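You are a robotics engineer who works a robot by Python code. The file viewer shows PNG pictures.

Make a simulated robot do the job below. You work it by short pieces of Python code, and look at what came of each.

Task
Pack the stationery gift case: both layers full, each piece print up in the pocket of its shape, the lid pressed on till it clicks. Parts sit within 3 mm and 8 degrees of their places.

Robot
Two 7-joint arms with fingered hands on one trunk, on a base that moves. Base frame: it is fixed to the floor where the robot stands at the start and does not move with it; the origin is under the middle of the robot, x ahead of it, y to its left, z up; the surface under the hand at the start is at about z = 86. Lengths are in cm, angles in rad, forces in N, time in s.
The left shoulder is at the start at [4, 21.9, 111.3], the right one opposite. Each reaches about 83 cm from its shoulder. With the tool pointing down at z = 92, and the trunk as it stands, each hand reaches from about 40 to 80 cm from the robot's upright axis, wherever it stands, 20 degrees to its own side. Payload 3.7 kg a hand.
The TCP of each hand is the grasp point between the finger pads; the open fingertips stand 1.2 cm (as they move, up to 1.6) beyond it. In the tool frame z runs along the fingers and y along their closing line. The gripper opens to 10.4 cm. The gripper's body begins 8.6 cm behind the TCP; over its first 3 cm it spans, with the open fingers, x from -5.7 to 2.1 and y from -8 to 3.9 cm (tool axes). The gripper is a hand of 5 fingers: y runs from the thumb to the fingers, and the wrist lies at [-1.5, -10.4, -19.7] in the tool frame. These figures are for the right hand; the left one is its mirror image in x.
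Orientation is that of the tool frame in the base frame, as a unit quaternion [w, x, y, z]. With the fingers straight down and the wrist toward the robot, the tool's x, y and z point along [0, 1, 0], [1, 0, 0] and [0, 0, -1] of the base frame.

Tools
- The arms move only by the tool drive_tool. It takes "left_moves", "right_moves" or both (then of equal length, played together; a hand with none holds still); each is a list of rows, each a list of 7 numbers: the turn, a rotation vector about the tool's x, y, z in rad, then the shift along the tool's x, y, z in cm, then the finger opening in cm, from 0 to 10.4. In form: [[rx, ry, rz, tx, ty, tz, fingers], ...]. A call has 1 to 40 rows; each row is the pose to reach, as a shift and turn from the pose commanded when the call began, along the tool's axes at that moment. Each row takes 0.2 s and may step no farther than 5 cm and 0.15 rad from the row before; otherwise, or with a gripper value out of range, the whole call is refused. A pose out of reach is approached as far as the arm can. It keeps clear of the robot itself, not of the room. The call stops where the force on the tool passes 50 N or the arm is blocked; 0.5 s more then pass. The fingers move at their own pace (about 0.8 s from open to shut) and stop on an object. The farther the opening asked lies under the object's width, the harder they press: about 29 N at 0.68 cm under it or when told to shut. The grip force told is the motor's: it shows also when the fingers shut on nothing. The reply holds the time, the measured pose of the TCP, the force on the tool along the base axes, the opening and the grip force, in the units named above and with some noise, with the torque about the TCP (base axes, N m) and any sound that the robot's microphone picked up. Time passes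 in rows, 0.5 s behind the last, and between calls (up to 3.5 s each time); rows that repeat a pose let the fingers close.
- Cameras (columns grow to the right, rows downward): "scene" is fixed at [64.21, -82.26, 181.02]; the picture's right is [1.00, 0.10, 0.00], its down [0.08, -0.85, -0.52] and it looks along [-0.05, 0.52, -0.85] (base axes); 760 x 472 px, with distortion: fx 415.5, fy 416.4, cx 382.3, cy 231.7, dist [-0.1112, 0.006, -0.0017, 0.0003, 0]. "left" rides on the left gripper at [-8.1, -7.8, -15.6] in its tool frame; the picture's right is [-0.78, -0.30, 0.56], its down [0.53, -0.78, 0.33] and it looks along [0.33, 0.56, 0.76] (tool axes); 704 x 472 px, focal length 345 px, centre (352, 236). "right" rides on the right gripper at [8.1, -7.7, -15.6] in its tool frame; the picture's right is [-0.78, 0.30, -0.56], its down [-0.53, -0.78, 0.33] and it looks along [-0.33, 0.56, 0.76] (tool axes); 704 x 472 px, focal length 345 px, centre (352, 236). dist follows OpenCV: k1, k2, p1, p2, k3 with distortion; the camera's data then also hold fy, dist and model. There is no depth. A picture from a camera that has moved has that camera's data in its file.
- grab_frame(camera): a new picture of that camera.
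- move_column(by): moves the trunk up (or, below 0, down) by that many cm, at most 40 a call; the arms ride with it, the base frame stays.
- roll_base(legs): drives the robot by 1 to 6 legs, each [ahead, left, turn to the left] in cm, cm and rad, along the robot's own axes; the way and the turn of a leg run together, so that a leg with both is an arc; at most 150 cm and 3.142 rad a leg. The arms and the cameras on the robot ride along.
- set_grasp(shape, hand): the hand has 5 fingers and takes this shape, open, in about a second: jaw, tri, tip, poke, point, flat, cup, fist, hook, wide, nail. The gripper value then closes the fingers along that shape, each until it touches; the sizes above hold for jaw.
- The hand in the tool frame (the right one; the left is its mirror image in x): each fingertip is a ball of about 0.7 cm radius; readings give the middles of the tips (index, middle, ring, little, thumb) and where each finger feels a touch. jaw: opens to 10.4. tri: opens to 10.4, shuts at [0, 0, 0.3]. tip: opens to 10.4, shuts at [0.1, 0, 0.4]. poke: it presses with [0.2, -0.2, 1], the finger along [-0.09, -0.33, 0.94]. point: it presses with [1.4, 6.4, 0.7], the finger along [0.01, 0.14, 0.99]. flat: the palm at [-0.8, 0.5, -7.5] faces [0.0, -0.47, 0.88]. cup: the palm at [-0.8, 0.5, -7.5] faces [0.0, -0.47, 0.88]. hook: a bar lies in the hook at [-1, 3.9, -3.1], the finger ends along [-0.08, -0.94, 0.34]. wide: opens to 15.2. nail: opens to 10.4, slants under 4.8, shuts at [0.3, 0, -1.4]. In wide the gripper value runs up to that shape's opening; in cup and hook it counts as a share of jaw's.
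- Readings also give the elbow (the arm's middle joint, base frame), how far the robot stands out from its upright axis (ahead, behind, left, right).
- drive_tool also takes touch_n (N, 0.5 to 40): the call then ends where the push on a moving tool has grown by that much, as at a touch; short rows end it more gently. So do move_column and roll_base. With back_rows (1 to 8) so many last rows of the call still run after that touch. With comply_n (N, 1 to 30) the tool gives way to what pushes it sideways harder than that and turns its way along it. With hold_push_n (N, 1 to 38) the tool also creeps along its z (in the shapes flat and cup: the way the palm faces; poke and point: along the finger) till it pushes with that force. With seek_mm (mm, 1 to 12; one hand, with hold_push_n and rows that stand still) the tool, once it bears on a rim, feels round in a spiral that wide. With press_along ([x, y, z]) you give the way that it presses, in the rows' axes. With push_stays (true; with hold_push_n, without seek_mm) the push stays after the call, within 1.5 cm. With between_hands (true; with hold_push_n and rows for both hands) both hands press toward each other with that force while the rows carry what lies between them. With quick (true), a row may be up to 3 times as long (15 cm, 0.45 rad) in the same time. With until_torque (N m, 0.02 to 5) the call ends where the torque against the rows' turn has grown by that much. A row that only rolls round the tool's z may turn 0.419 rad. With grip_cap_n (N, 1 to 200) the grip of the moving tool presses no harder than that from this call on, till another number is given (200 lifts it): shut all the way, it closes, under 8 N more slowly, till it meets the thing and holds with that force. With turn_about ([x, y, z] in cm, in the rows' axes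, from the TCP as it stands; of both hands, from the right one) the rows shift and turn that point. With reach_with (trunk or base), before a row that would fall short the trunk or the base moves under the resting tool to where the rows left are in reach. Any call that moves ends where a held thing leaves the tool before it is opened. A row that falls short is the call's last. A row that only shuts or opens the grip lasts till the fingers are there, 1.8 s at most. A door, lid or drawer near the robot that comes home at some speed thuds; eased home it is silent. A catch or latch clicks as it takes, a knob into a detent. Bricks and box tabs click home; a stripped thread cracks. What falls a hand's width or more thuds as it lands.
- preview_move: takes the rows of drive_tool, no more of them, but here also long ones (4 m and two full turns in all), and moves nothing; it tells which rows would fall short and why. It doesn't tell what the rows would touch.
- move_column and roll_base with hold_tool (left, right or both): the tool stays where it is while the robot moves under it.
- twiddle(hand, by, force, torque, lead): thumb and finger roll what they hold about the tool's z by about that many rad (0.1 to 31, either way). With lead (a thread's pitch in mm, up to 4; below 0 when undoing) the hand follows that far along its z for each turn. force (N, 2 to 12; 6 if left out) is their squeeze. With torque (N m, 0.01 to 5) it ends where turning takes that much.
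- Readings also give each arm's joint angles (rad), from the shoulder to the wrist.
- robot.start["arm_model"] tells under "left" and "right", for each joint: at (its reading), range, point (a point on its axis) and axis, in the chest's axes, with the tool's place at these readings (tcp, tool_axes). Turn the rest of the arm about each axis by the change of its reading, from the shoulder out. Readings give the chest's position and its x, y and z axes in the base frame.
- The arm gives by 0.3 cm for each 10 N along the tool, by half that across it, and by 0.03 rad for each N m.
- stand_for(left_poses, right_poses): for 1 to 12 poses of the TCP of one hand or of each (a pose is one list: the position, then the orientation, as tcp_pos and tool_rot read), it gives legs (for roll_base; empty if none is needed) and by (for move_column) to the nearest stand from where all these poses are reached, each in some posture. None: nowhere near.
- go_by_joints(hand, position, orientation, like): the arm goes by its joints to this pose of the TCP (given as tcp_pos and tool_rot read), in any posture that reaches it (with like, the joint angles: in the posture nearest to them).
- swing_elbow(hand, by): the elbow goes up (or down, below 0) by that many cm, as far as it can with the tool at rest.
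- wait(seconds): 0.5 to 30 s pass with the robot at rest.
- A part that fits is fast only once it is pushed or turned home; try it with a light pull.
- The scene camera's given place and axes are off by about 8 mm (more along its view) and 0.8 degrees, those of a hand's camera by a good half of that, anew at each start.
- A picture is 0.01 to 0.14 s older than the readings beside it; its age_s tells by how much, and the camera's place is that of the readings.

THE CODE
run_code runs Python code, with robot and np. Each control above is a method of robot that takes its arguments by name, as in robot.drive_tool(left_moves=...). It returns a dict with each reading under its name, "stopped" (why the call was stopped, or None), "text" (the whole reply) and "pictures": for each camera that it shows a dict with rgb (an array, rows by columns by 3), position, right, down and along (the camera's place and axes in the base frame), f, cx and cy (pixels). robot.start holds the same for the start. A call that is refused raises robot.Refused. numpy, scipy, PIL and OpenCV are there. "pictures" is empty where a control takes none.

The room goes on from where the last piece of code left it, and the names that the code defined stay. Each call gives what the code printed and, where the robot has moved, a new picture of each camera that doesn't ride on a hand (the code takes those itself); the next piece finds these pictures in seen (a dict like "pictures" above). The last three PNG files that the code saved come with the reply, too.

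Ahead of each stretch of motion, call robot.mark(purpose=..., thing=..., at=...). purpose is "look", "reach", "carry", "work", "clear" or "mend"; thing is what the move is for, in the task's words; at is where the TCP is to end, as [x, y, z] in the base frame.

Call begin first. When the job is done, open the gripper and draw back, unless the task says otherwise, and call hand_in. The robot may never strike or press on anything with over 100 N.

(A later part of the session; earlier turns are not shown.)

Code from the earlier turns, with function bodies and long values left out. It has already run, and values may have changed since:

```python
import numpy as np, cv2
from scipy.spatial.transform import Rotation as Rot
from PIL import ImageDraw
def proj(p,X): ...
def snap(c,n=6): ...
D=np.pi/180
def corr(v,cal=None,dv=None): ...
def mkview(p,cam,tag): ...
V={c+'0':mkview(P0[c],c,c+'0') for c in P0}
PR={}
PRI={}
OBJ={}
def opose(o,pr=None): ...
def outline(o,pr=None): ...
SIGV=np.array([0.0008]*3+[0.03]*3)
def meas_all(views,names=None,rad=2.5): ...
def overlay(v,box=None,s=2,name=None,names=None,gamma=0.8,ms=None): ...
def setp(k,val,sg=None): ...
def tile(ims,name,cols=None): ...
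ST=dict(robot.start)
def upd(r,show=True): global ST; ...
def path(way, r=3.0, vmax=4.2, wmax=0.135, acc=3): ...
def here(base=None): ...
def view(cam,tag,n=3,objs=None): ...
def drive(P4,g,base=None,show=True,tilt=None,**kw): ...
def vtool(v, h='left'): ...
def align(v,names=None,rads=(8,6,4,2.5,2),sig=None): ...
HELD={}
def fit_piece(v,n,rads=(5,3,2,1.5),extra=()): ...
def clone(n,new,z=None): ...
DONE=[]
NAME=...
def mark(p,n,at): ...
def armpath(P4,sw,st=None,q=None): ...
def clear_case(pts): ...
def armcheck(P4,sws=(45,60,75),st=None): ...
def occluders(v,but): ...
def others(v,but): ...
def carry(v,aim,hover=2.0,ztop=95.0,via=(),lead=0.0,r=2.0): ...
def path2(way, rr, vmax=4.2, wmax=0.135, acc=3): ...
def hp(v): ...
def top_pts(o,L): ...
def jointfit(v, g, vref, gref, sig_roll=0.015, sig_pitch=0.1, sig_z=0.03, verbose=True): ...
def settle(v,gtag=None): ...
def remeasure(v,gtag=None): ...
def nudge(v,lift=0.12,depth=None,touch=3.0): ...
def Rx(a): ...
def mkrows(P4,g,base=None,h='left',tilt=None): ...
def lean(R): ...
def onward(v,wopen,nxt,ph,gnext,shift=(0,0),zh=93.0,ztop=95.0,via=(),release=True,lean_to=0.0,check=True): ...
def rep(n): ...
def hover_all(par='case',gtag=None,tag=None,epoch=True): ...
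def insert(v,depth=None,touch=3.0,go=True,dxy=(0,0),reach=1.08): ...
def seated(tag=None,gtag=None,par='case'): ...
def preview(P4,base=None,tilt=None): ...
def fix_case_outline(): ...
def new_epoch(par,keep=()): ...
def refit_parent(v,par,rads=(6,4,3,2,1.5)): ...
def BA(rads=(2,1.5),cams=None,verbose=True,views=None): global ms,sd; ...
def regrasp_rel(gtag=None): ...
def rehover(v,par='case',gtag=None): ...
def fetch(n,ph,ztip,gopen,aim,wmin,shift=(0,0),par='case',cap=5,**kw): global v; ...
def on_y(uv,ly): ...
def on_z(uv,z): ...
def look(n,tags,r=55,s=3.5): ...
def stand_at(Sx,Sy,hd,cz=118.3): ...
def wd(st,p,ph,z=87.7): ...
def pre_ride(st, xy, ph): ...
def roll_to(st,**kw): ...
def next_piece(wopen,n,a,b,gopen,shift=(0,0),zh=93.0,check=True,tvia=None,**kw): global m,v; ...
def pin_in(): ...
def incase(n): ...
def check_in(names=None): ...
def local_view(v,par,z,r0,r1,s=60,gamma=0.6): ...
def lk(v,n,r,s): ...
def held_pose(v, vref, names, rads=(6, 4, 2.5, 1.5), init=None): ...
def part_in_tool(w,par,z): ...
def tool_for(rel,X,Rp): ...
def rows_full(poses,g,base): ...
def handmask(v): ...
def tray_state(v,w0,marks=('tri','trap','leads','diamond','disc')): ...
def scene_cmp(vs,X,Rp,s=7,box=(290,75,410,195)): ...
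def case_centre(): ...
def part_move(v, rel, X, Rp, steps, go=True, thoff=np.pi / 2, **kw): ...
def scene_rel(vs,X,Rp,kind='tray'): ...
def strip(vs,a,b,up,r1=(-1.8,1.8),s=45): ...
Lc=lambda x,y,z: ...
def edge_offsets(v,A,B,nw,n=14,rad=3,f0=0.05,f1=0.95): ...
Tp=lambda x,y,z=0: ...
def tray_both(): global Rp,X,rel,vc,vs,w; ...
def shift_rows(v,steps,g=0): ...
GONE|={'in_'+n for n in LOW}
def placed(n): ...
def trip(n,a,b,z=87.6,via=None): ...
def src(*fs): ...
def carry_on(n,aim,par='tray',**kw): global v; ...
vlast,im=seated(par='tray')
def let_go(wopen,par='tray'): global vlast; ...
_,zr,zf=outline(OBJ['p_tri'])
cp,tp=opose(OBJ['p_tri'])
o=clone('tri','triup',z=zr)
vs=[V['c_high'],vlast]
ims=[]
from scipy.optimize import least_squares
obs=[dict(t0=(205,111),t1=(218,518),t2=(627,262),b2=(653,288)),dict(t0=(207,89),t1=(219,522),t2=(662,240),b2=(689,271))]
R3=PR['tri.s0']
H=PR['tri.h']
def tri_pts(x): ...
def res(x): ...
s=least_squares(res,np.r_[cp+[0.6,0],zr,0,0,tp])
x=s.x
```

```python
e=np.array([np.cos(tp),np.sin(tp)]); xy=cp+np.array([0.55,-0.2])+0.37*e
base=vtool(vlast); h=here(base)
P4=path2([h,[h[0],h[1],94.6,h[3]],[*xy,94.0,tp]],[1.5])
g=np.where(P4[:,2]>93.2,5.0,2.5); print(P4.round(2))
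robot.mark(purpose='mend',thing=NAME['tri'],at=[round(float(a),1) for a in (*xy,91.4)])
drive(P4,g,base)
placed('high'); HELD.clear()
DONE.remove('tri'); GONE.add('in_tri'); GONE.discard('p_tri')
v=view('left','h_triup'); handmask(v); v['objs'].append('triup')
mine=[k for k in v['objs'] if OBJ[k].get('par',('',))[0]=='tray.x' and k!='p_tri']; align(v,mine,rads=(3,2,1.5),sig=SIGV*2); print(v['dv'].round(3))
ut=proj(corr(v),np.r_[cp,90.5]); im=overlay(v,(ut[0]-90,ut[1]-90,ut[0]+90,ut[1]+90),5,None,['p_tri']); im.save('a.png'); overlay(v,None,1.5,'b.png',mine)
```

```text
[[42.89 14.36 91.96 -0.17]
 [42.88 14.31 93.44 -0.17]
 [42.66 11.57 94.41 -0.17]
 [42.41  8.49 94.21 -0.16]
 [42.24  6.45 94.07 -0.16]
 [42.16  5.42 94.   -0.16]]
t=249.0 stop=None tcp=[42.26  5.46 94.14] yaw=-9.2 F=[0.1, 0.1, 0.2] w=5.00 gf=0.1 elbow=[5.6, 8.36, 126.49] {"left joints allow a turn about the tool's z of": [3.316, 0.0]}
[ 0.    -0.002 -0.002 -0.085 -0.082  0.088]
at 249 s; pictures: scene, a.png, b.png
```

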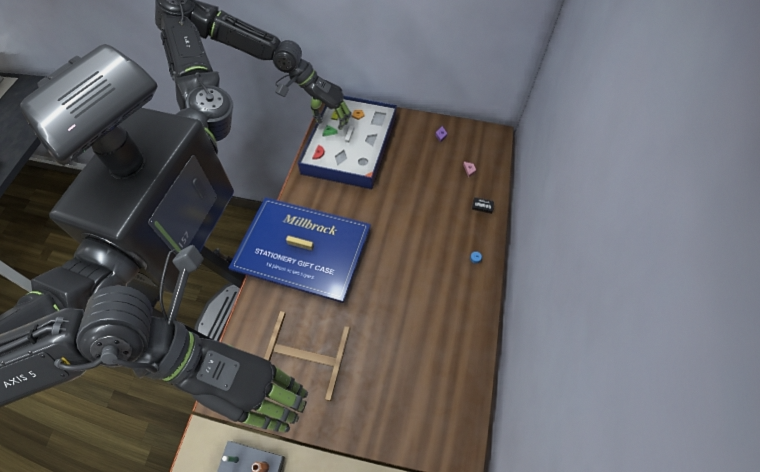

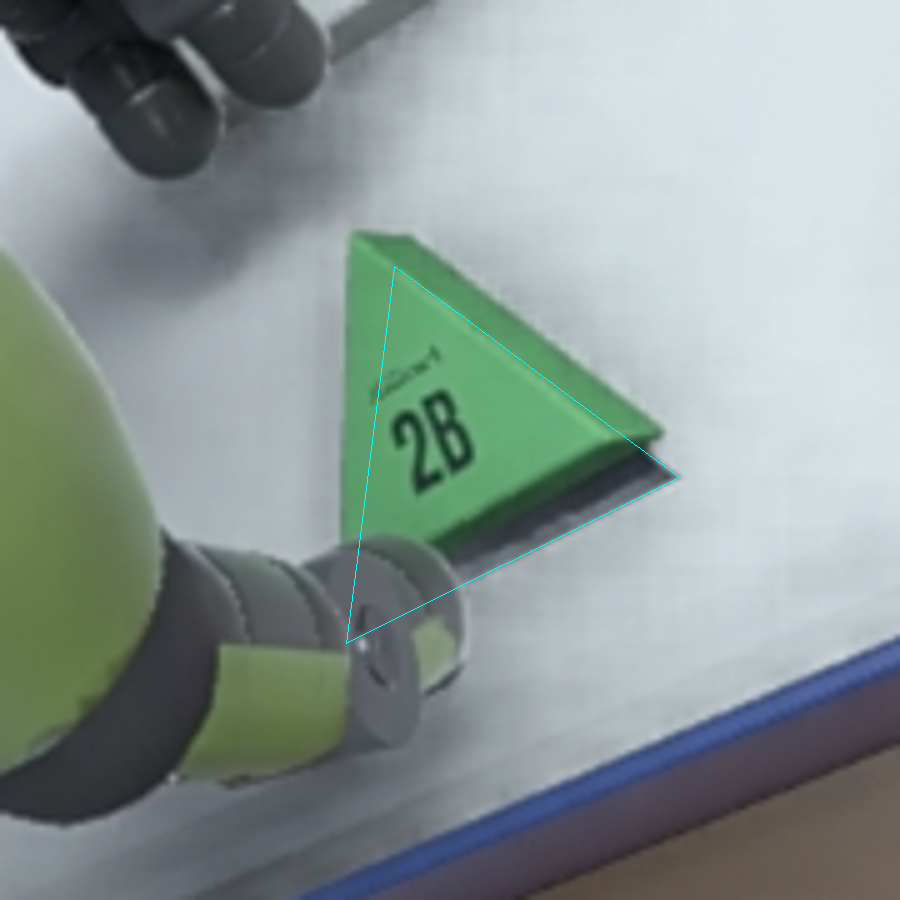

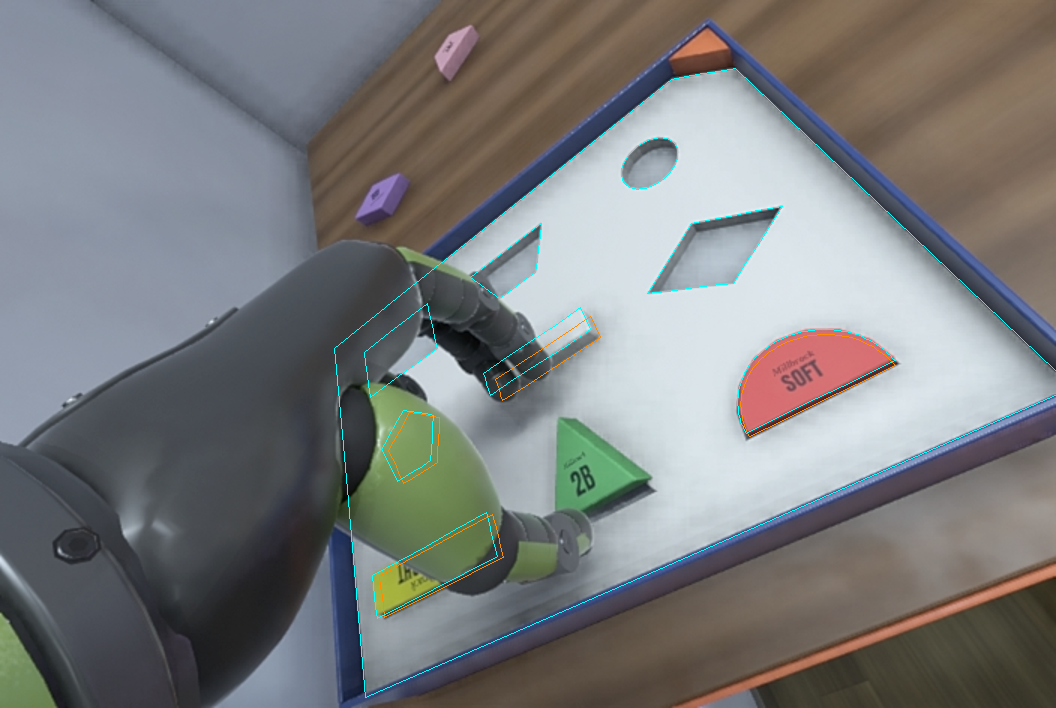

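```python
vs=[V['c_high'],V['h_triup']]; half=[70,90]
obs=[dict(t0=(205,111),t1=(218,518),t2=(627,262),b2=(653,288)),dict(t0=(351,231),b0=(411,236),t2=(607,440),b2=(665,434))]
def res(x):
    P=tri_pts(x); r=[]
    for w,ob,hf in zip(vs,obs,half):
        ut=proj(corr(w),np.r_[cp,90.5]); b0=np.array([int(ut[0]-hf),int(ut[1]-hf)])
        for k,q in ob.items(): r+=list(proj(corr(w),P[k])-(b0+(np.array(q)+.5)/5-.5))
    return np.array(r)
s=least_squares(res,np.r_[cp+[0.6,0],zr,0,0,tp]); x=s.x
print('off',(x[:2]-cp).round(2),'z-rim %.2f'%(x[2]-zr),'tilt',(x[3:5]/D).round(1),'dth %.1f'%((x[5]-tp)/D),s.fun.round(1))
Rt=np.array([[np.cos(tp),np.sin(tp),0],[-np.sin(tp),np.cos(tp),0],[0,0,1]])
for k,q in tri_pts(x).items(): print(k,(Rt@(q-np.r_[cp,zr])).round(2))
Pp,_,_=outline(OBJ['p_tri']); print('pocket',((Pp-cp)@Rt[:2,:2].T).round(2))
Ph,zt_,_=outline(OBJ['thandle']); print('handle',((Ph-cp)@Rt[:2,:2].T).round(2),zt_-zr)
print(ST['left_fingertips'])
```

```text
off [ 0.36 -0.46] z-rim -0.17 tilt [-14.3  -3.1] dth -1.7 [-0.9 -0.1 -1.4  1.3 -0.1  0.2  1.3 -0.   0.  -0.5  0.3 -0.5  0.2 -0.7  0.5 -0.1]
t0 [ 2.88 -0.15  1.28]
b0 [ 2.99 -0.45  0.08]
t1 [-0.87  2.08  0.38]
b1 [-0.76  1.79 -0.82]
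t2 [-1.05 -2.25  1.42]
b2 [-0.94 -2.54  0.22]
pocket [[ 2.76 -0.  ]
 [-1.38  2.39]
 [-1.38 -2.39]]
handle [[ 7.29  2.97]
 [ 5.96  2.97]
 [ 5.96 -2.95]
 [ 7.29 -2.95]] 0.9891654464344981
[[-0.86, 3.21, 0.44], [0.79, 3.22, 0.38], [2.55, -0.7, -5.5], [3.74, -0.75, -6.21], [0.0, -3.26, 0.28]]
at 249 s; pictures: none, as the robot has not moved
```

```python
v=V['h_triup']; base=vtool(v); h=here(base)
xy=cp+Rt[:2,:2].T@np.array([0.72,-0.25]); ph=tp-1.5*D; z=zr+1.10
P4=path([h,[*xy,z+1.4,ph],[*xy,z,ph]],r=1.0,vmax=1.2); print(P4.round(2))
P4=np.vstack([P4,P4[-1],P4[-1]]); g=[5.0]*(len(P4)-1)+[0]
drive(P4,g,base,grip_cap_n=4)
def tri_view(tag):
    v=view('left',tag); handmask(v)
    mine=[k for k in v['objs'] if OBJ[k].get('par',('',))[0]=='tray.x' and k!='p_tri']; align(v,mine,rads=(3,2,1.5),sig=SIGV*2); print('dv',v['dv'].round(3),'tool',(Rt@(vtool(v)[0]-np.r_[cp,zr])).round(2))
    ut=proj(corr(v),np.r_[cp,90.5]); b0=np.array([int(ut[0]-75),int(ut[1]-75)]); im=overlay(v,(ut[0]-75,ut[1]-75,ut[0]+75,ut[1]+75),6,None,['p_tri'],gamma=0.65)
    return v,im,b0
def draw_tri(im,v,b0,x,col=(255,0,0)):
    P=tri_pts(x); U={k:tuple((proj(corr(v),q)-b0+.5)*6-.5) for k,q in P.items()}; d=ImageDraw.Draw(im)
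    for a,b in (('t0','t1'),('t1','t2'),('t2','t0'),('b0','b2'),('b1','b2'),('t0','b0'),('t2','b2')): d.line([U[a],U[b]],fill=col)
v,im,b0=tri_view('g_triup'); draw_tri(im,v,b0,x); im.save('a.png')
```

```text
[[42.14  5.41 93.71 -0.16]
 [42.    5.35 93.07 -0.18]
 [41.92  5.32 92.22 -0.19]
 [41.91  5.32 91.65 -0.19]
 [41.91  5.32 91.36 -0.19]]
t=251.9 stop=None tcp=[41.88  5.39 91.29] yaw=-10.7 F=[0.5, -0.8, 1.0] w=2.56 gf=0.0 elbow=[6.85, 9.03, 125.99] {'left_mean force': [-0.01, -0.01, -0.19], 'left_touch': [[-0.52, 0.93, 0.64], None, None, None, [0.07, -2.17, 0.25]], "left joints allow a turn about the tool's z of": [0.0, 0.0]}
dv [ 0.    -0.    -0.004 -0.021  0.001  0.077] tool [ 0.74 -0.18  1.02]
at 252 s; pictures: scene, a.png
```

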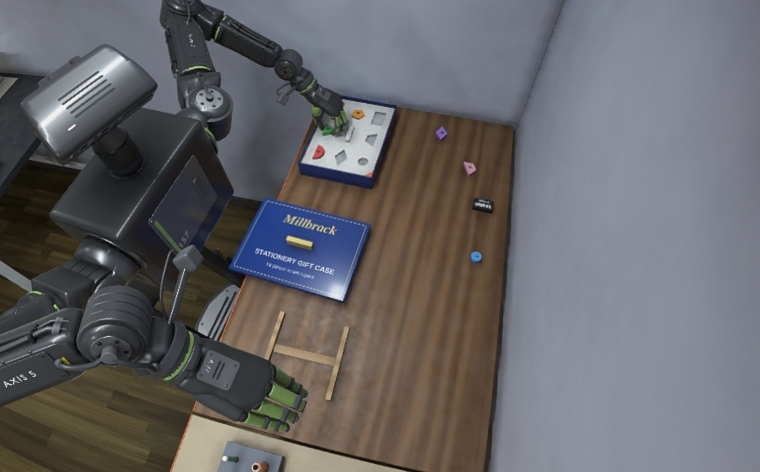

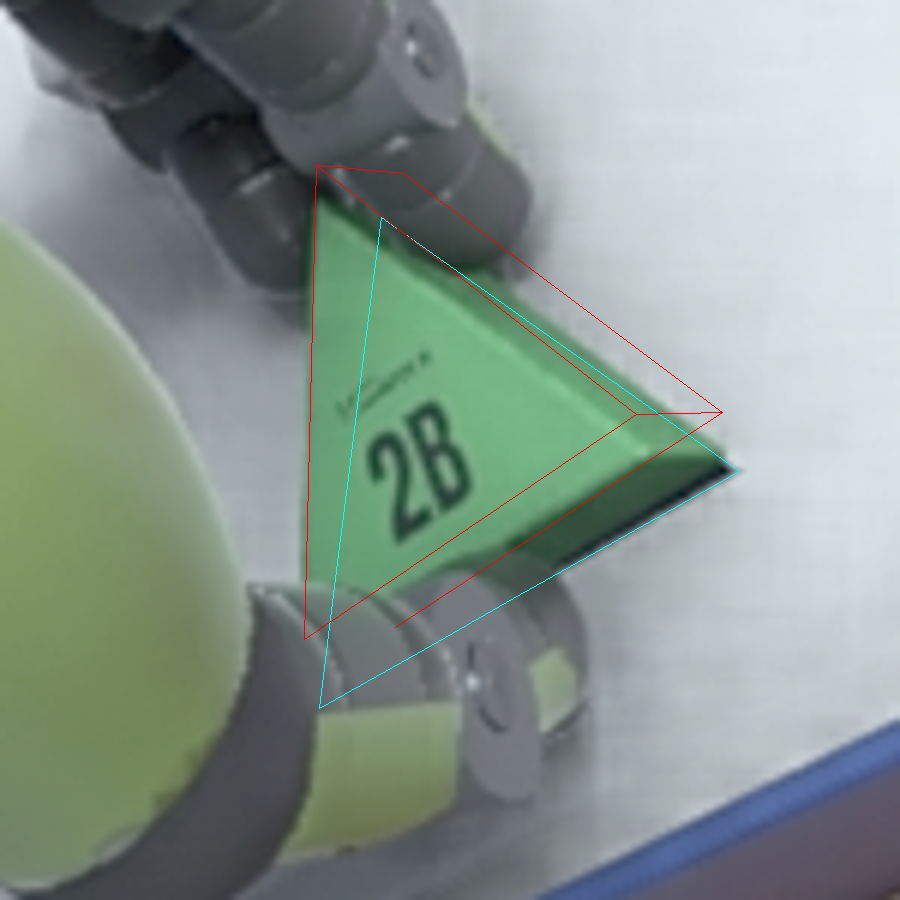

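```python
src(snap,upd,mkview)
v,im,b0=tri_view('g_triup2'); im.save('a.png'); print(v['st']['left_grip_width'],ST['left_fingertips'])
```

```text
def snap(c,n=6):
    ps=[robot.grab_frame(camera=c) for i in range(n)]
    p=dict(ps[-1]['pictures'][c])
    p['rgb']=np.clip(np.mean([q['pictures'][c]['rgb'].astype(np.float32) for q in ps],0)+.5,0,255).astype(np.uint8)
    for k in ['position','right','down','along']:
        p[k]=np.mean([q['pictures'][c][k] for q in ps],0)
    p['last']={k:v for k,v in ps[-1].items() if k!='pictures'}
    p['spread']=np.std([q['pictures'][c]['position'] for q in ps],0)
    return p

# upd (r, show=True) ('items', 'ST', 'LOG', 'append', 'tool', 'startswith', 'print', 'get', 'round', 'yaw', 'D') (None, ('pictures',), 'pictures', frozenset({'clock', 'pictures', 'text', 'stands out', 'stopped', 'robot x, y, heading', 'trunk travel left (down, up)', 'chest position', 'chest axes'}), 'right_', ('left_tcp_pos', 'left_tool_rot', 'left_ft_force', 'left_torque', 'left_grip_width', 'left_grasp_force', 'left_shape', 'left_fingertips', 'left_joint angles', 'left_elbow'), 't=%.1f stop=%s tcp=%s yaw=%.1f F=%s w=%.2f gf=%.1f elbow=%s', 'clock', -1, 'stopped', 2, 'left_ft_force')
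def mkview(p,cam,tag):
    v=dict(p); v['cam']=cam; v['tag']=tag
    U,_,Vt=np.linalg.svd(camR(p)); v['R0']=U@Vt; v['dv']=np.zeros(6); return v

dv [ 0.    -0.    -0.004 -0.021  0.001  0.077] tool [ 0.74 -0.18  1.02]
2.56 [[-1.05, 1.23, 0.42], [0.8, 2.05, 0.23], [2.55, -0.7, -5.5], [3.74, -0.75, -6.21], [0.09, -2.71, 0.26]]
at 252 s; pictures: a.png
```

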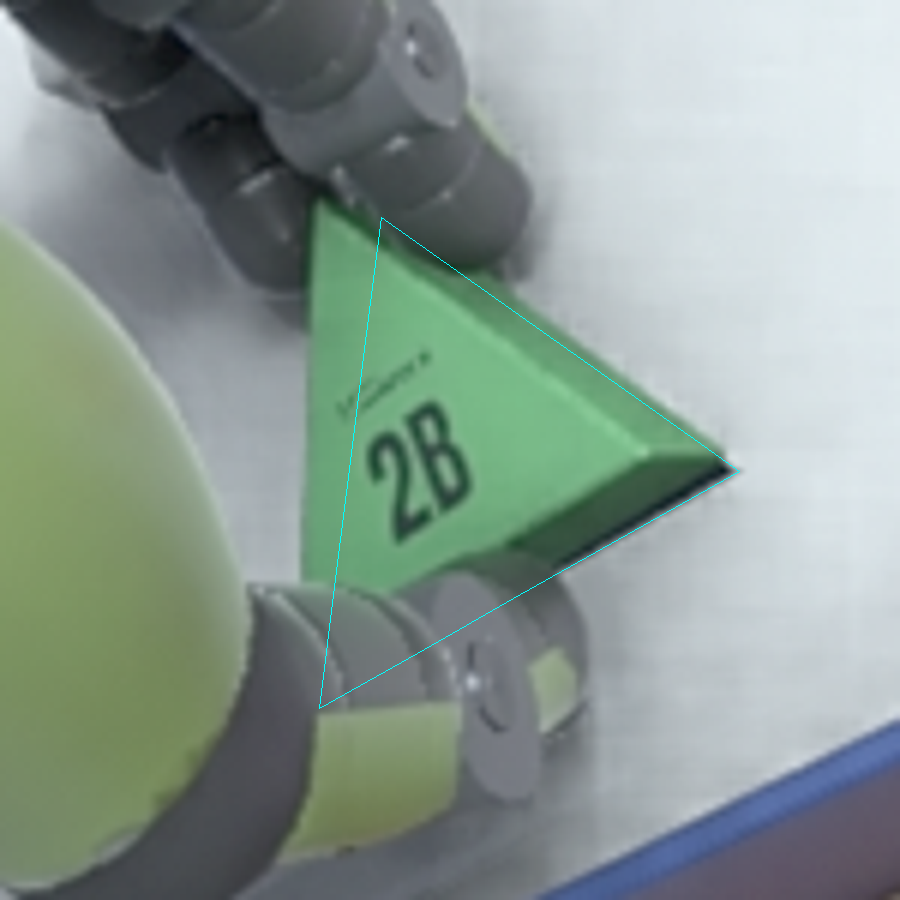

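```python
def fit_tri(v,b0,pts,lines,x0):
    def px(q): return b0+(np.array(q)+.5)/6-.5
    def res(x):
        P=tri_pts(x); U={k:proj(corr(v),q) for k,q in P.items()}; r=[]
        for k,q in pts.items(): r+=list(U[k]-px(q))
        for (a,b),q in lines:
            d=U[b]-U[a]; d/=np.linalg.norm(d); w=px(q)-U[a]; r.append(d[0]*w[1]-d[1]*w[0])
        r+=[((P['b0'][2]+P['b2'][2])/2-zr-0.1)/0.15]
        return np.array(r)
    s=least_squares(res,x0); x=s.x
    print('tilt',(x[3:5]/D).round(1),'dth %.1f'%((x[5]-tp)/D),s.fun.round(1))
    for k,q in tri_pts(x).items(): print(k,(Rt@(q-np.r_[cp,zr])).round(2))
    return x
x2=fit_tri(v,b0,dict(t0=(316,198),t2=(649,455),b2=(728,457)),[(('t0','t1'),(302,578)),(('b0','b2'),(515,282)),(('t1','t2'),(440,572)),(('b1','b2'),(565,558)),(('t0','t2'),(450,300))],x)
draw_tri(im,v,b0,x2); im.save('a.png')
```

```text
tilt [-11.9  -3.2] dth -2.2 [ 0.7 -0.8 -0.5 -0.1  0.  -0.4 -0.2 -1.  -1.5  0.7  0.3  0. ]
t0 [ 2.58 -0.09  1.29]
b0 [ 2.69 -0.33  0.07]
t1 [-1.16  2.21  0.49]
b1 [-1.05  1.97 -0.72]
t2 [-1.36 -2.16  1.35]
b2 [-1.26 -2.41  0.13]
at 252 s; pictures: a.png
```

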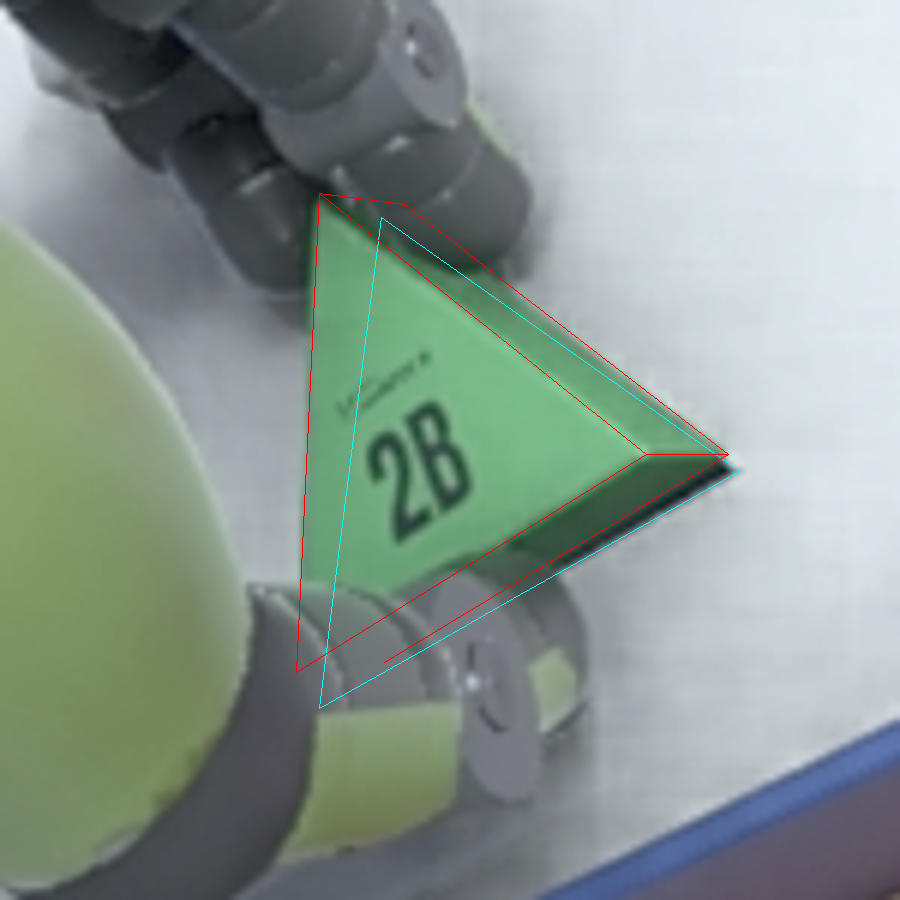

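```python
base=vtool(v); h=here(base); d=np.r_[Rt[:2,:2].T@np.array([-0.12,0.31]),0.04,2.0*D]
P4=np.array([h+d*a for a in (0.35,0.7,1.0)])
drive(P4,0,base,touch_n=3.0)
v,im,b0=tri_view('g_triup3'); im.save('a.png'); print(ST['left_fingertips'])
```

```text
t=253.3 stop=None tcp=[41.79  5.65 91.29] yaw=-8.8 F=[0.4, -0.8, -0.5] w=2.09 gf=2.9 elbow=[6.55, 8.92, 125.76] {'left_touch': [[-0.47, 0.69, 0.55], [0.3, 1.61, 0.4], None, None, [0.05, -2.02, 0.32]], "left joints allow a turn about the tool's z of": [0.0, 0.0]}
dv [ 0.001 -0.001 -0.003  0.013 -0.018 -0.073] tool [0.59 0.1  1.08]
[[-1.03, 0.89, 0.5], [0.78, 1.99, 0.43], [2.47, -0.66, -6.06], [3.62, -0.73, -6.56], [0.06, -2.62, 0.29]]
at 253 s; pictures: scene, a.png
```

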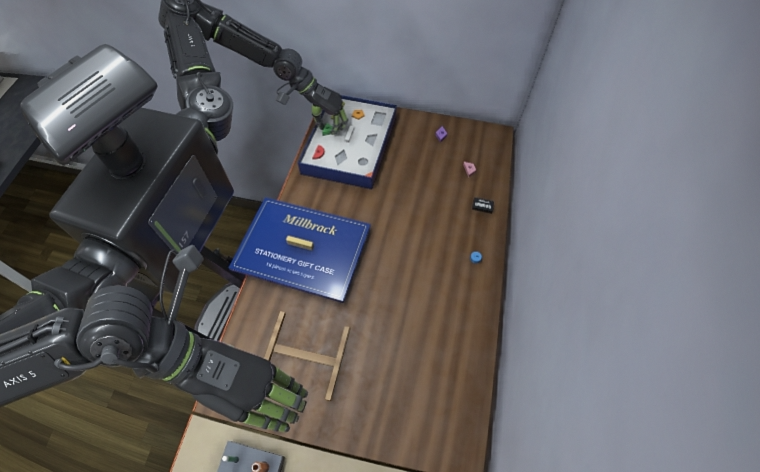

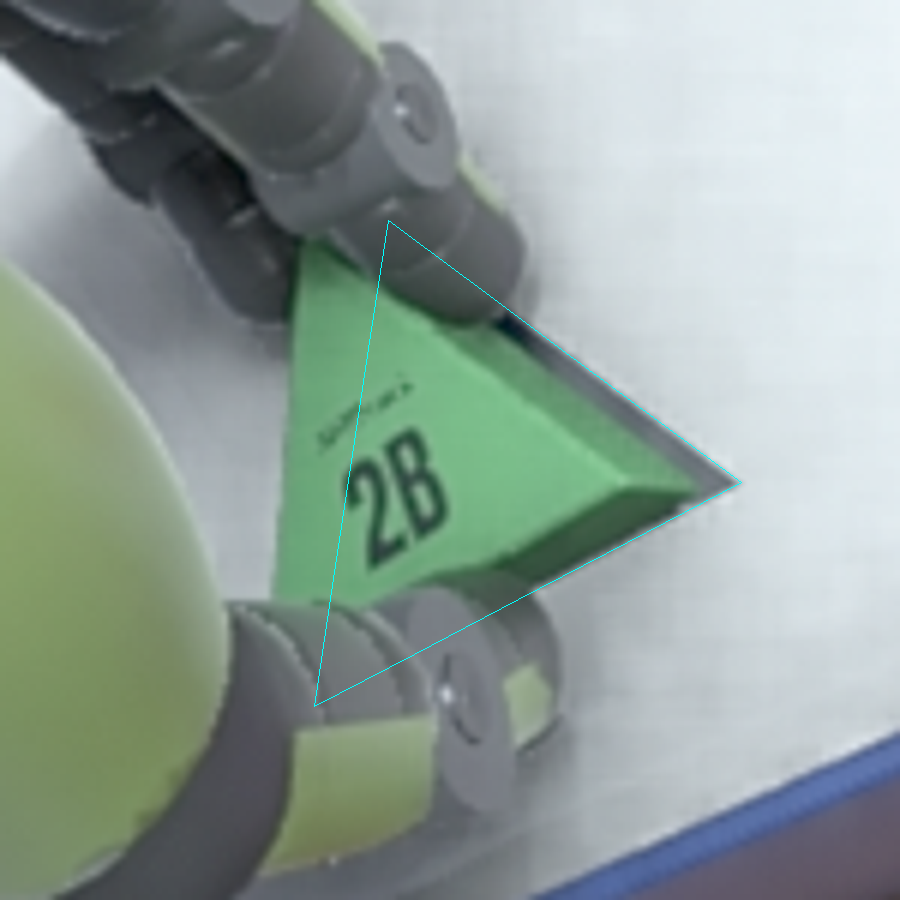

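```python
def fit_tri(v,b0,pts,lines,x0,zprior=(0.1,0.15)):
    def px(q): return b0+(np.array(q)+.5)/6-.5
    def res(x):
        P=tri_pts(x); U={k:proj(corr(v),q) for k,q in P.items()}; r=[]
        for k,q in pts.items(): r+=list(U[k]-px(q))
        for (a,b),q in lines:
            d=U[b]-U[a]; d/=np.linalg.norm(d); w=px(q)-U[a]; r.append(d[0]*w[1]-d[1]*w[0])
        r+=[((P['b0'][2]+P['b2'][2])/2-zr-zprior[0])/zprior[1]]
        return np.array(r)
    s=least_squares(res,x0); x=s.x
    print('tilt',(x[3:5]/D).round(1),'dth %.1f'%((x[5]-tp)/D),s.fun.round(1))
    N=np.array([[0.5,0.866],[-1,0],[0.5,-0.866]])
    for k,q in tri_pts(x).items(): L=Rt@(q-np.r_[cp,zr]); print(k,L.round(2),'inside by',(1.38-N@L[:2]).round(2))
    return x
x3=fit_tri(v,b0,dict(t2=(623,486),b2=(700,493)),[(('t0','t1'),(272,590)),(('t0','t1'),(300,250)),(('b0','b2'),(530,352)),(('t1','t2'),(510,550)),(('b1','b2'),(560,577)),(('t0','t2'),(440,338))],x2,zprior=(0.15,0.1))
draw_tri(im,v,b0,x3); im.save('a.png')
```

```text
tilt [-10.2  -1.8] dth -0.9 [-0.4 -0.   0.4 -0.1 -0.1  0.1 -0.3 -0.3  0.2  0.2 -0. ]
t0 [2.46 0.26 1.3 ] inside by [-0.07  3.84  0.38]
b0 [2.53 0.05 0.08] inside by [0.07 3.91 0.16]
t1 [-1.35  2.5   0.69] inside by [-0.11  0.03  4.22]
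b1 [-1.28  2.29 -0.53] inside by [0.04 0.1  4.01]
t2 [-1.45 -1.9   1.44] inside by [ 3.75 -0.07  0.46]
b2 [-1.38 -2.11  0.22] inside by [3.89 0.   0.24]
at 253 s; pictures: a.png
```

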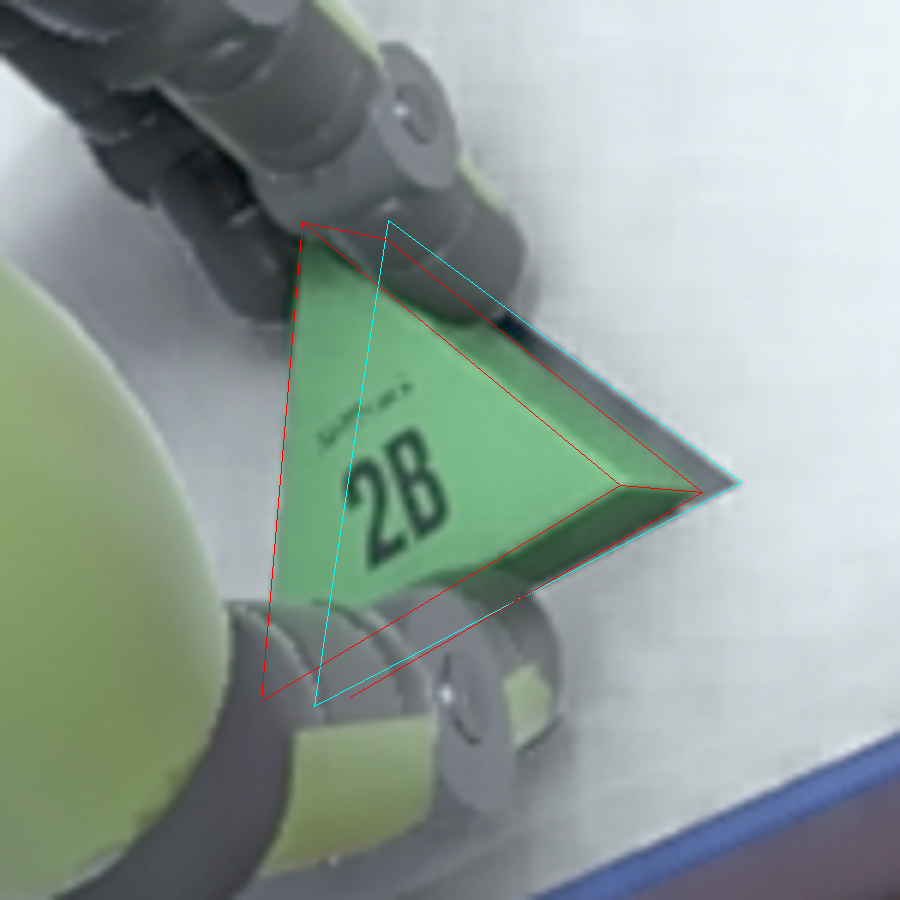

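```python
base=vtool(v); h=here(base); d=np.r_[Rt[:2,:2].T@np.array([0.05,-0.04]),0.0,0.6*D]
P4=np.array([h+d,h+d,h+d])
drive(P4,[0,0,4.2],base)
v,im,b0=tri_view('g_triup4'); draw_tri(im,v,b0,np.r_[cp,zf,0,0,tp]); im.save('a.png'); print(ST['left_fingertips'])
```

```text
t=254.7 stop=None tcp=[41.94  5.7  91.44] yaw=-8.3 F=[-0.9, -0.4, -0.2] w=4.24 gf=0.0 elbow=[6.52, 9.03, 125.85] {'left_mean force': [-0.08, -0.1, -0.24], "left joints allow a turn about the tool's z of": [0.0, 0.0]}
dv [ 0.002 -0.001 -0.004 -0.005 -0.029 -0.117] tool [0.61 0.05 1.11]
[[-0.92, 2.96, 0.34], [0.8, 2.87, 0.38], [2.44, -0.65, -5.65], [3.63, -0.73, -6.3], [-0.01, -2.99, 0.29]]
at 255 s; pictures: scene, a.png
```

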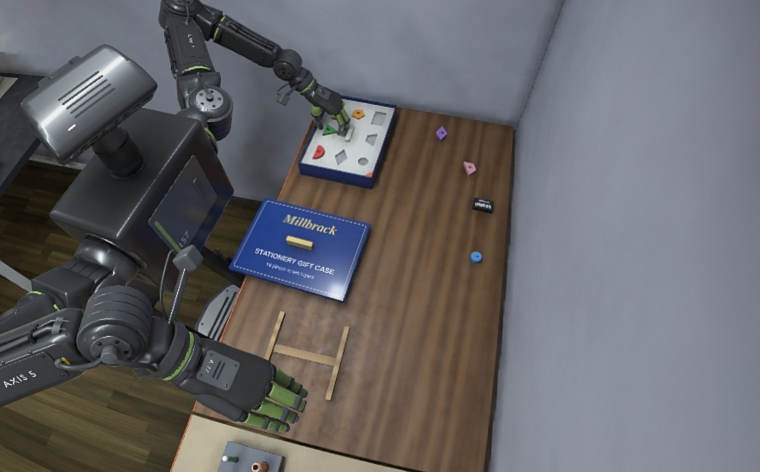

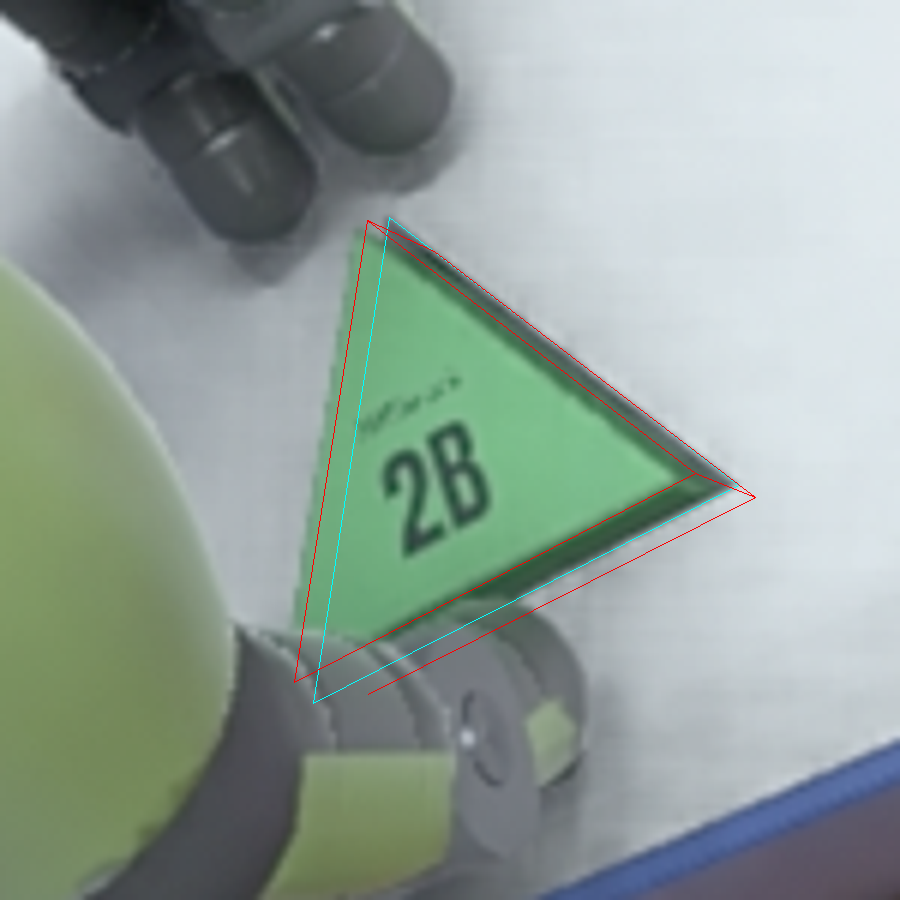

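```python
vlast=v; HELD.clear()
for t in ('g_triup','g_triup2','g_triup3'): V.pop(t,None)
for t in ('c_high','h_triup'): V[t]['objs']=[k for k in V[t]['objs'] if k not in('triup','p_tri')]
placed('tri'); GONE.discard('in_tri')
v['objs']=[k for k in v['objs'] if k!='p_tri']+['in_tri']
check_in(['half','tri','pent','high'])
next_piece(4.2,'disc',-15,-30,4.0,zh=92.0,ztop=95.0,release=False)
```

```text
half in pocket: dx 0.00 dy 0.12 dth -0.1 dz 0.22 +-0.01 (6 views)
tri in pocket: dx 0.02 dy 0.09 dth 0.8 dz 0.24 +-0.02 (2 views)
pent in pocket: dx -0.05 dy -0.04 dth -0.8 dz 0.02 +-0.22 (1 views)
high in pocket: dx -0.05 dy -0.04 dth -0.2 dz 0.06 +-0.11 (2 views)
preview: every row is in reach
t=258.9 stop=None tcp=[ 84.98 -31.69  91.84] yaw=-15.1 F=[0.1, -0.9, 0.6] w=3.90 gf=0.1 elbow=[51.24, -10.21, 111.93] {"left joints allow a turn about the tool's z of": [0.698, -1.222]}
[1.335, 0.513, -1.316, 1.018, 1.028, -0.998, 0.508]
over disc : tool [ 84.99 -31.53  91.85] dv [-0.03  0.04 -0.03] piece [ 84.83 -31.49] 0.0 change [0.02 0.  ] 0.0 rms 0.10 n=42 swivel 77
at 259 s; pictures: scene, a.png
```

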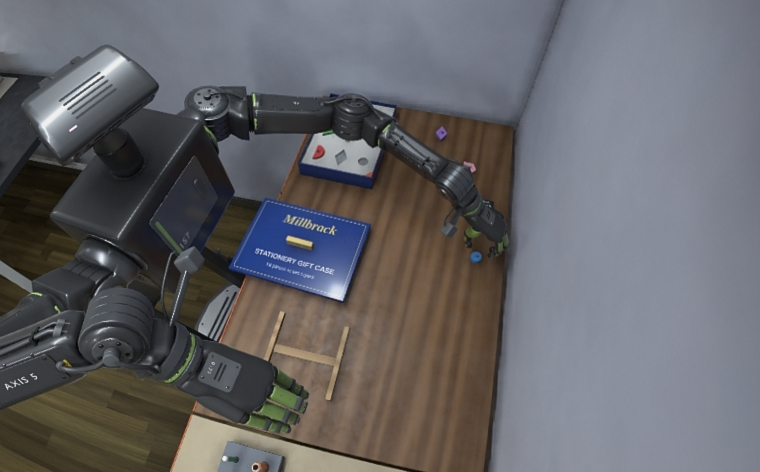

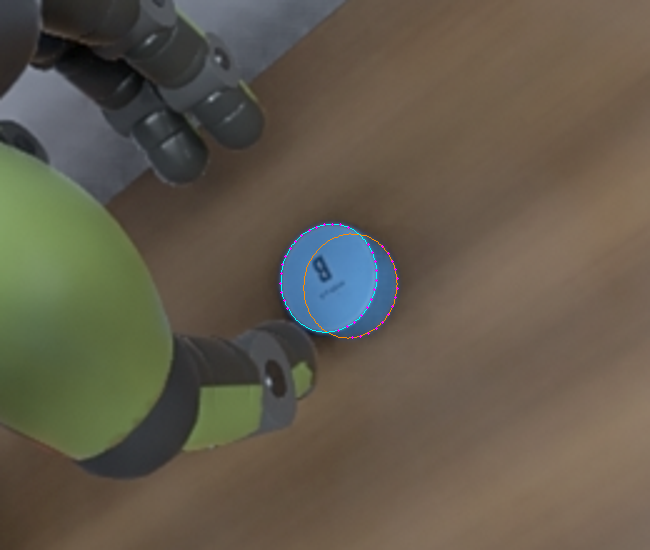

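```python
fetch('disc',-15*D,0.9,4.0,-30,1.6,par='tray',ztop=94.5,lead=2.0)
```

```text
t=262.3 stop=None tcp=[ 84.57 -31.53  87.51] yaw=-15.1 F=[0.0, -0.4, -0.3] w=1.99 gf=4.7 elbow=[51.01, -10.17, 110.2] {'left_mean force': [0.01, 0.01, 0.02], 'left_touch': [[-0.73, 1.05, 0.47], [0.72, 1.1, 0.33], None, None, [-0.07, -1.48, 0.29]], "left joints allow a turn about the tool's z of": [0.698, -1.222]}
aim [ 84.83 -31.49  87.57  -0.26] tips [-0.89, 1.48, 0.41] [-0.03, -2.11, 0.31]
grasp: tool [ 84.55 -31.36  87.46] moved [-0.25  0.11] turned 0.0 rel [-0.    0.04  1.15] dth 15.1 rms 0.73 n=24
t=266.5 stop=None tcp=[52.97 -5.51 92.52] yaw=-29.6 F=[0.1, 0.3, 0.0] w=2.18 gf=4.9 elbow=[19.69, 13.21, 121.97] {'left_touch': [[-0.63, 1.19, 0.4], [0.72, 1.04, 0.38], None, None, [-0.06, -1.45, 0.31]], "left joints allow a turn about the tool's z of": [3.316, -2.443]}
[1.122, 1.911, -1.456, 2.215, 1.499, -0.586, 0.017]
tray moved [ 0.1   0.02 -0.34] dv [-0.001 -0.    -0.    -0.016  0.03  -0.006]
   joint: slip [ 0.06 -0.15 -0.  ] yaw 0.0 tilt [-0.  -1.8] edge rms 0.27 sd deg [0.4 0.3]
   pocket edge n=10 mean 0.12 rms 0.18
   tool [52.98 -5.54 92.55] off pocket [ 0.02 -0.19] -0.0 deg depth -1.14
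at 267 s; pictures: scene, a.png
```

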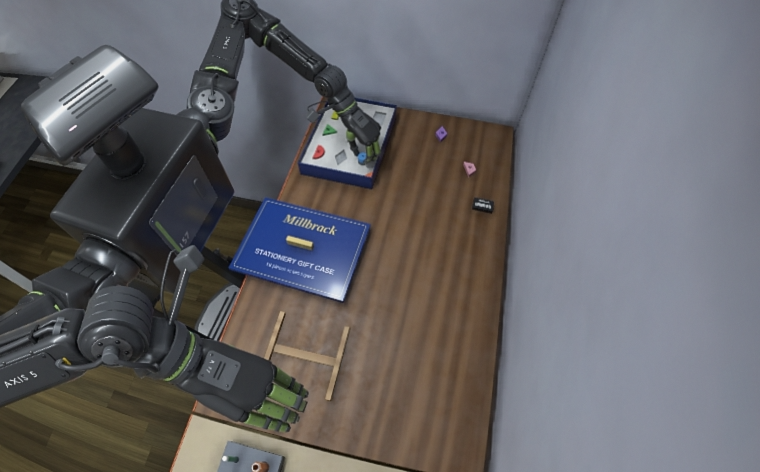

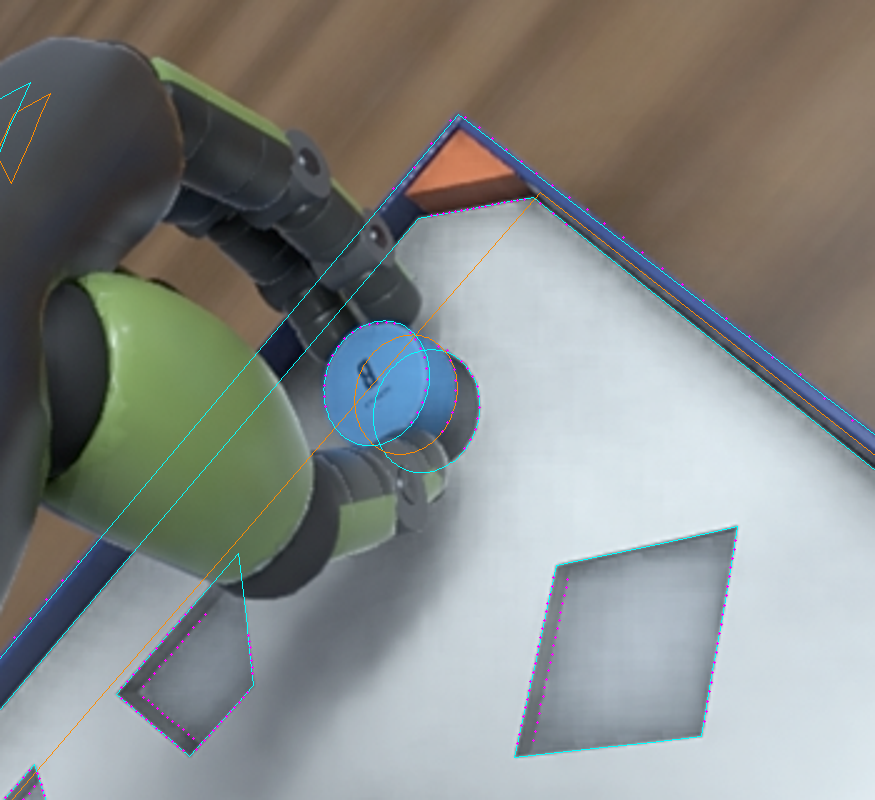

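```python
v=V['c_disc']; p,R=vtool(v); u=proj(corr(v),p)
a=overlay(v,(u[0]-35,u[1]-40,u[0]+55,u[1]+50),8,None,['c_disc_o','p_disc'],ms=meas_all([v],['c_disc_o','p_disc'],1.5))
vg=V['g_disc']; pg,Rg=vtool(vg); ug=proj(corr(vg),pg)
c=overlay(vg,(ug[0]-35,ug[1]-40,ug[0]+55,ug[1]+50),8,None,['g_disc_o'],ms=meas_all([vg],['g_disc_o'],1.5))
tile([a,c],'a.png'); print(HELD, PR['disc.h'],PR['up.t']-PR['up.b'])
```

```text
{'n': 'disc', 'rel': array([-0.00212068,  0.03761236,  1.14998408]), 'dth': np.float64(0.26423828000824107), 'aim': -0.5235987755982988, 'rel_h': array([ 0.05799538, -0.11712806,  1.14944949]), 'dth_h': np.float64(0.5180611010769527), 'tilt': array([-0.00056926, -0.03196535, -0.00011298])} 1.2515184027785249 0.7670978940390454
at 267 s; pictures: a.png
```

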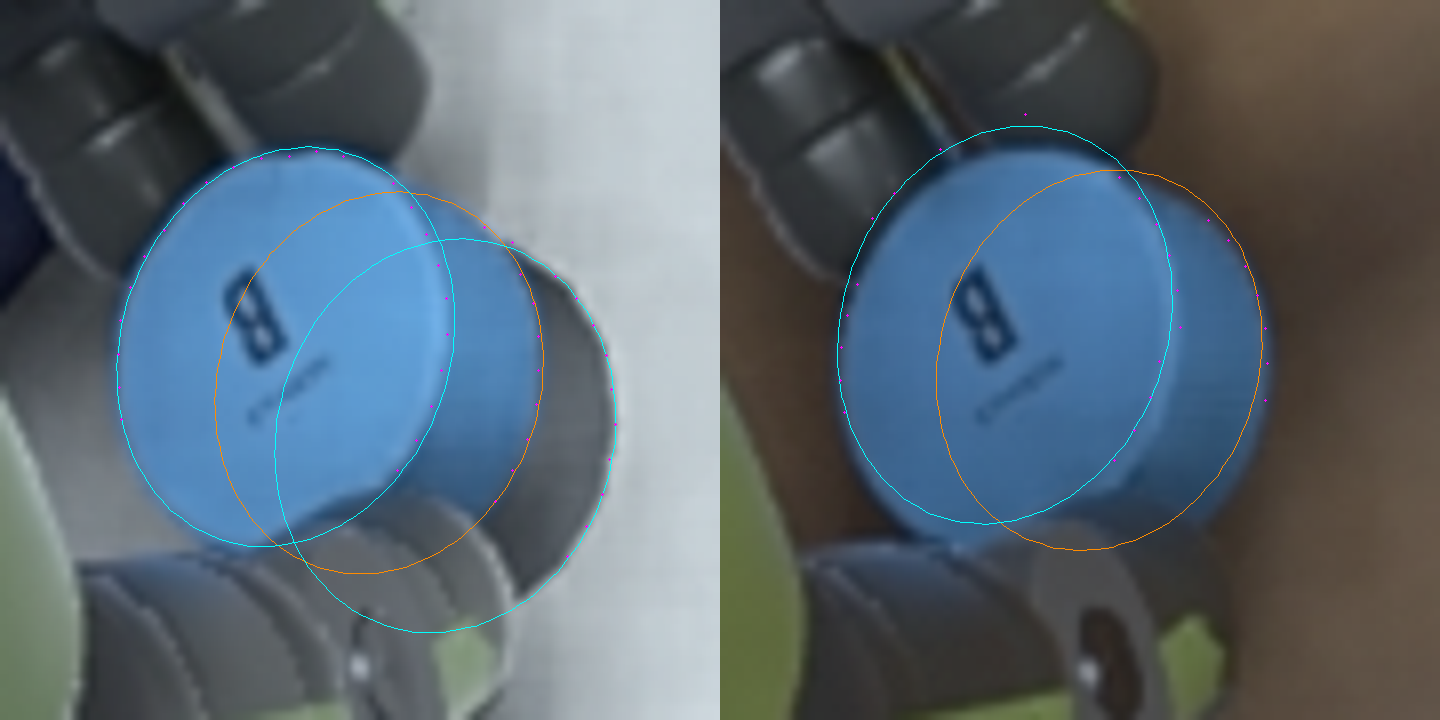

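```python
X=pg+Rg@HELD['rel_h']; PR['g_disc_o.x'],PR['g_disc_o.y']=X[:2]
for a in 'xy': PRI['g_disc_o.'+a]=(PR['g_disc_o.'+a],0.3)
m=fit_piece(vg,'g_disc_o',rads=(1.5,1.5)); 
rel=Rg.T@(np.r_[PR['g_disc_o.x'],PR['g_disc_o.y'],PR['zT']]-pg); print(rel.round(2)); HELD['rel']=rel
settle(V['c_disc']); print(HELD['rel_h'].round(2))
r=insert(V['c_disc'],reach=1.0,touch=2.5)
vlast,im=seated(par='tray')
v=vlast; p,R=vtool(v); u=proj(corr(v),p)
overlay(v,(u[0]-55,u[1]-55,u[0]+65,u[1]+65),7,'a.png',['p_disc'])
```

```text
[ 0.01 -0.14  1.15]
   joint: slip [0.05 0.02 0.  ] yaw 0.0 tilt [-0.  -1.8] edge rms 0.27 sd deg [0.4 0.3]
[ 0.06 -0.12  1.15]
insert: corr [-0.02  0.18] 0.0 deg depth 0.15 aim [52.96 -5.36 91.26]
t=267.9 stop=None tcp=[52.87 -5.4  91.17] yaw=-29.6 F=[-0.1, -0.1, 0.3] w=2.16 gf=5.1 elbow=[20.06, 13.4, 122.04] {'left_touch': [[-0.54, 1.1, 0.42], [0.7, 1.11, 0.37], None, None, [0.02, -1.47, 0.27]], "left joints allow a turn about the tool's z of": [3.316, 0.0]}
   joint: slip [0.01 0.02 0.  ] yaw -0.0 tilt [-0.  -0.7] edge rms 0.22 sd deg [0.5 0.3]
seated: tool [52.91 -5.33 91.29] dv [ 0.03 -0.07 -0.01] depth 0.12 off pocket [-0.01  0.03] -0.0 deg
at 268 s; pictures: scene, a.png
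```

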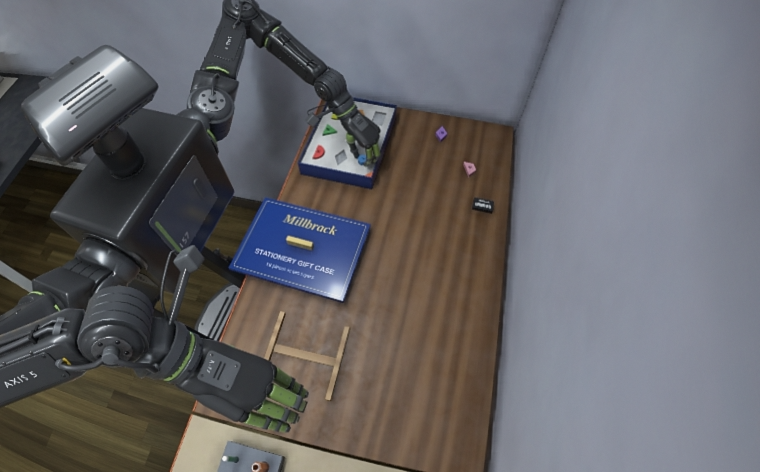

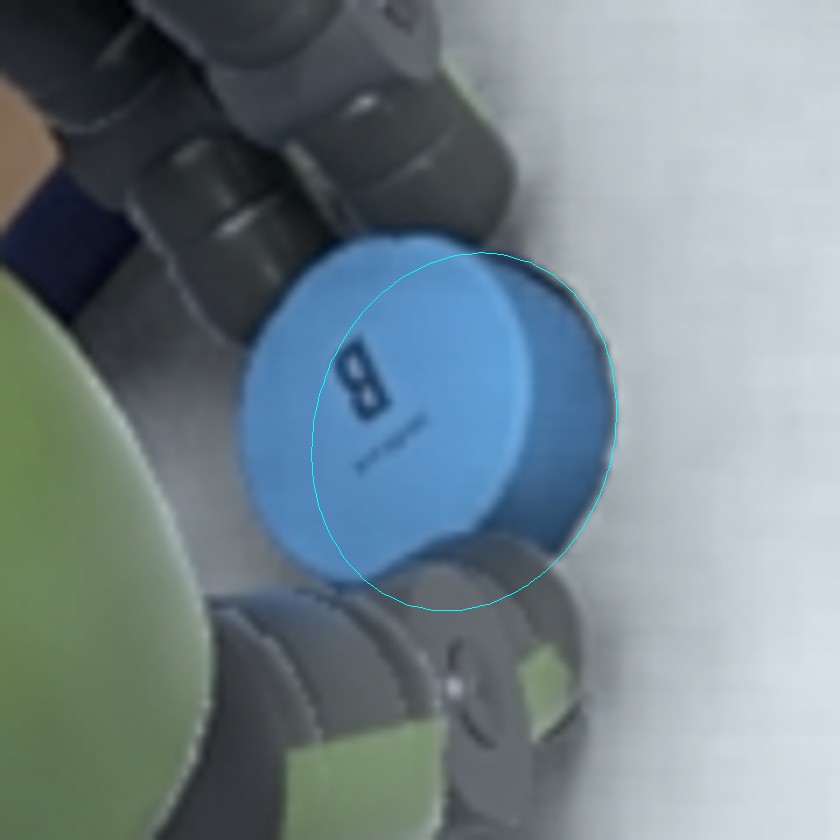

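```python
let_go(3.1)
```

```text
t=268.6 stop=None tcp=[52.87 -5.36 91.17] yaw=-29.6 F=[-1.2, -0.2, -0.2] w=2.70 gf=0.0 elbow=[20.06, 13.4, 122.04] {'left_touch': [None, [1.0, 3.87, 0.0], None, None, None], "left joints allow a turn about the tool's z of": [3.316, 0.0]}
at 269 s; pictures: scene, a.png
```

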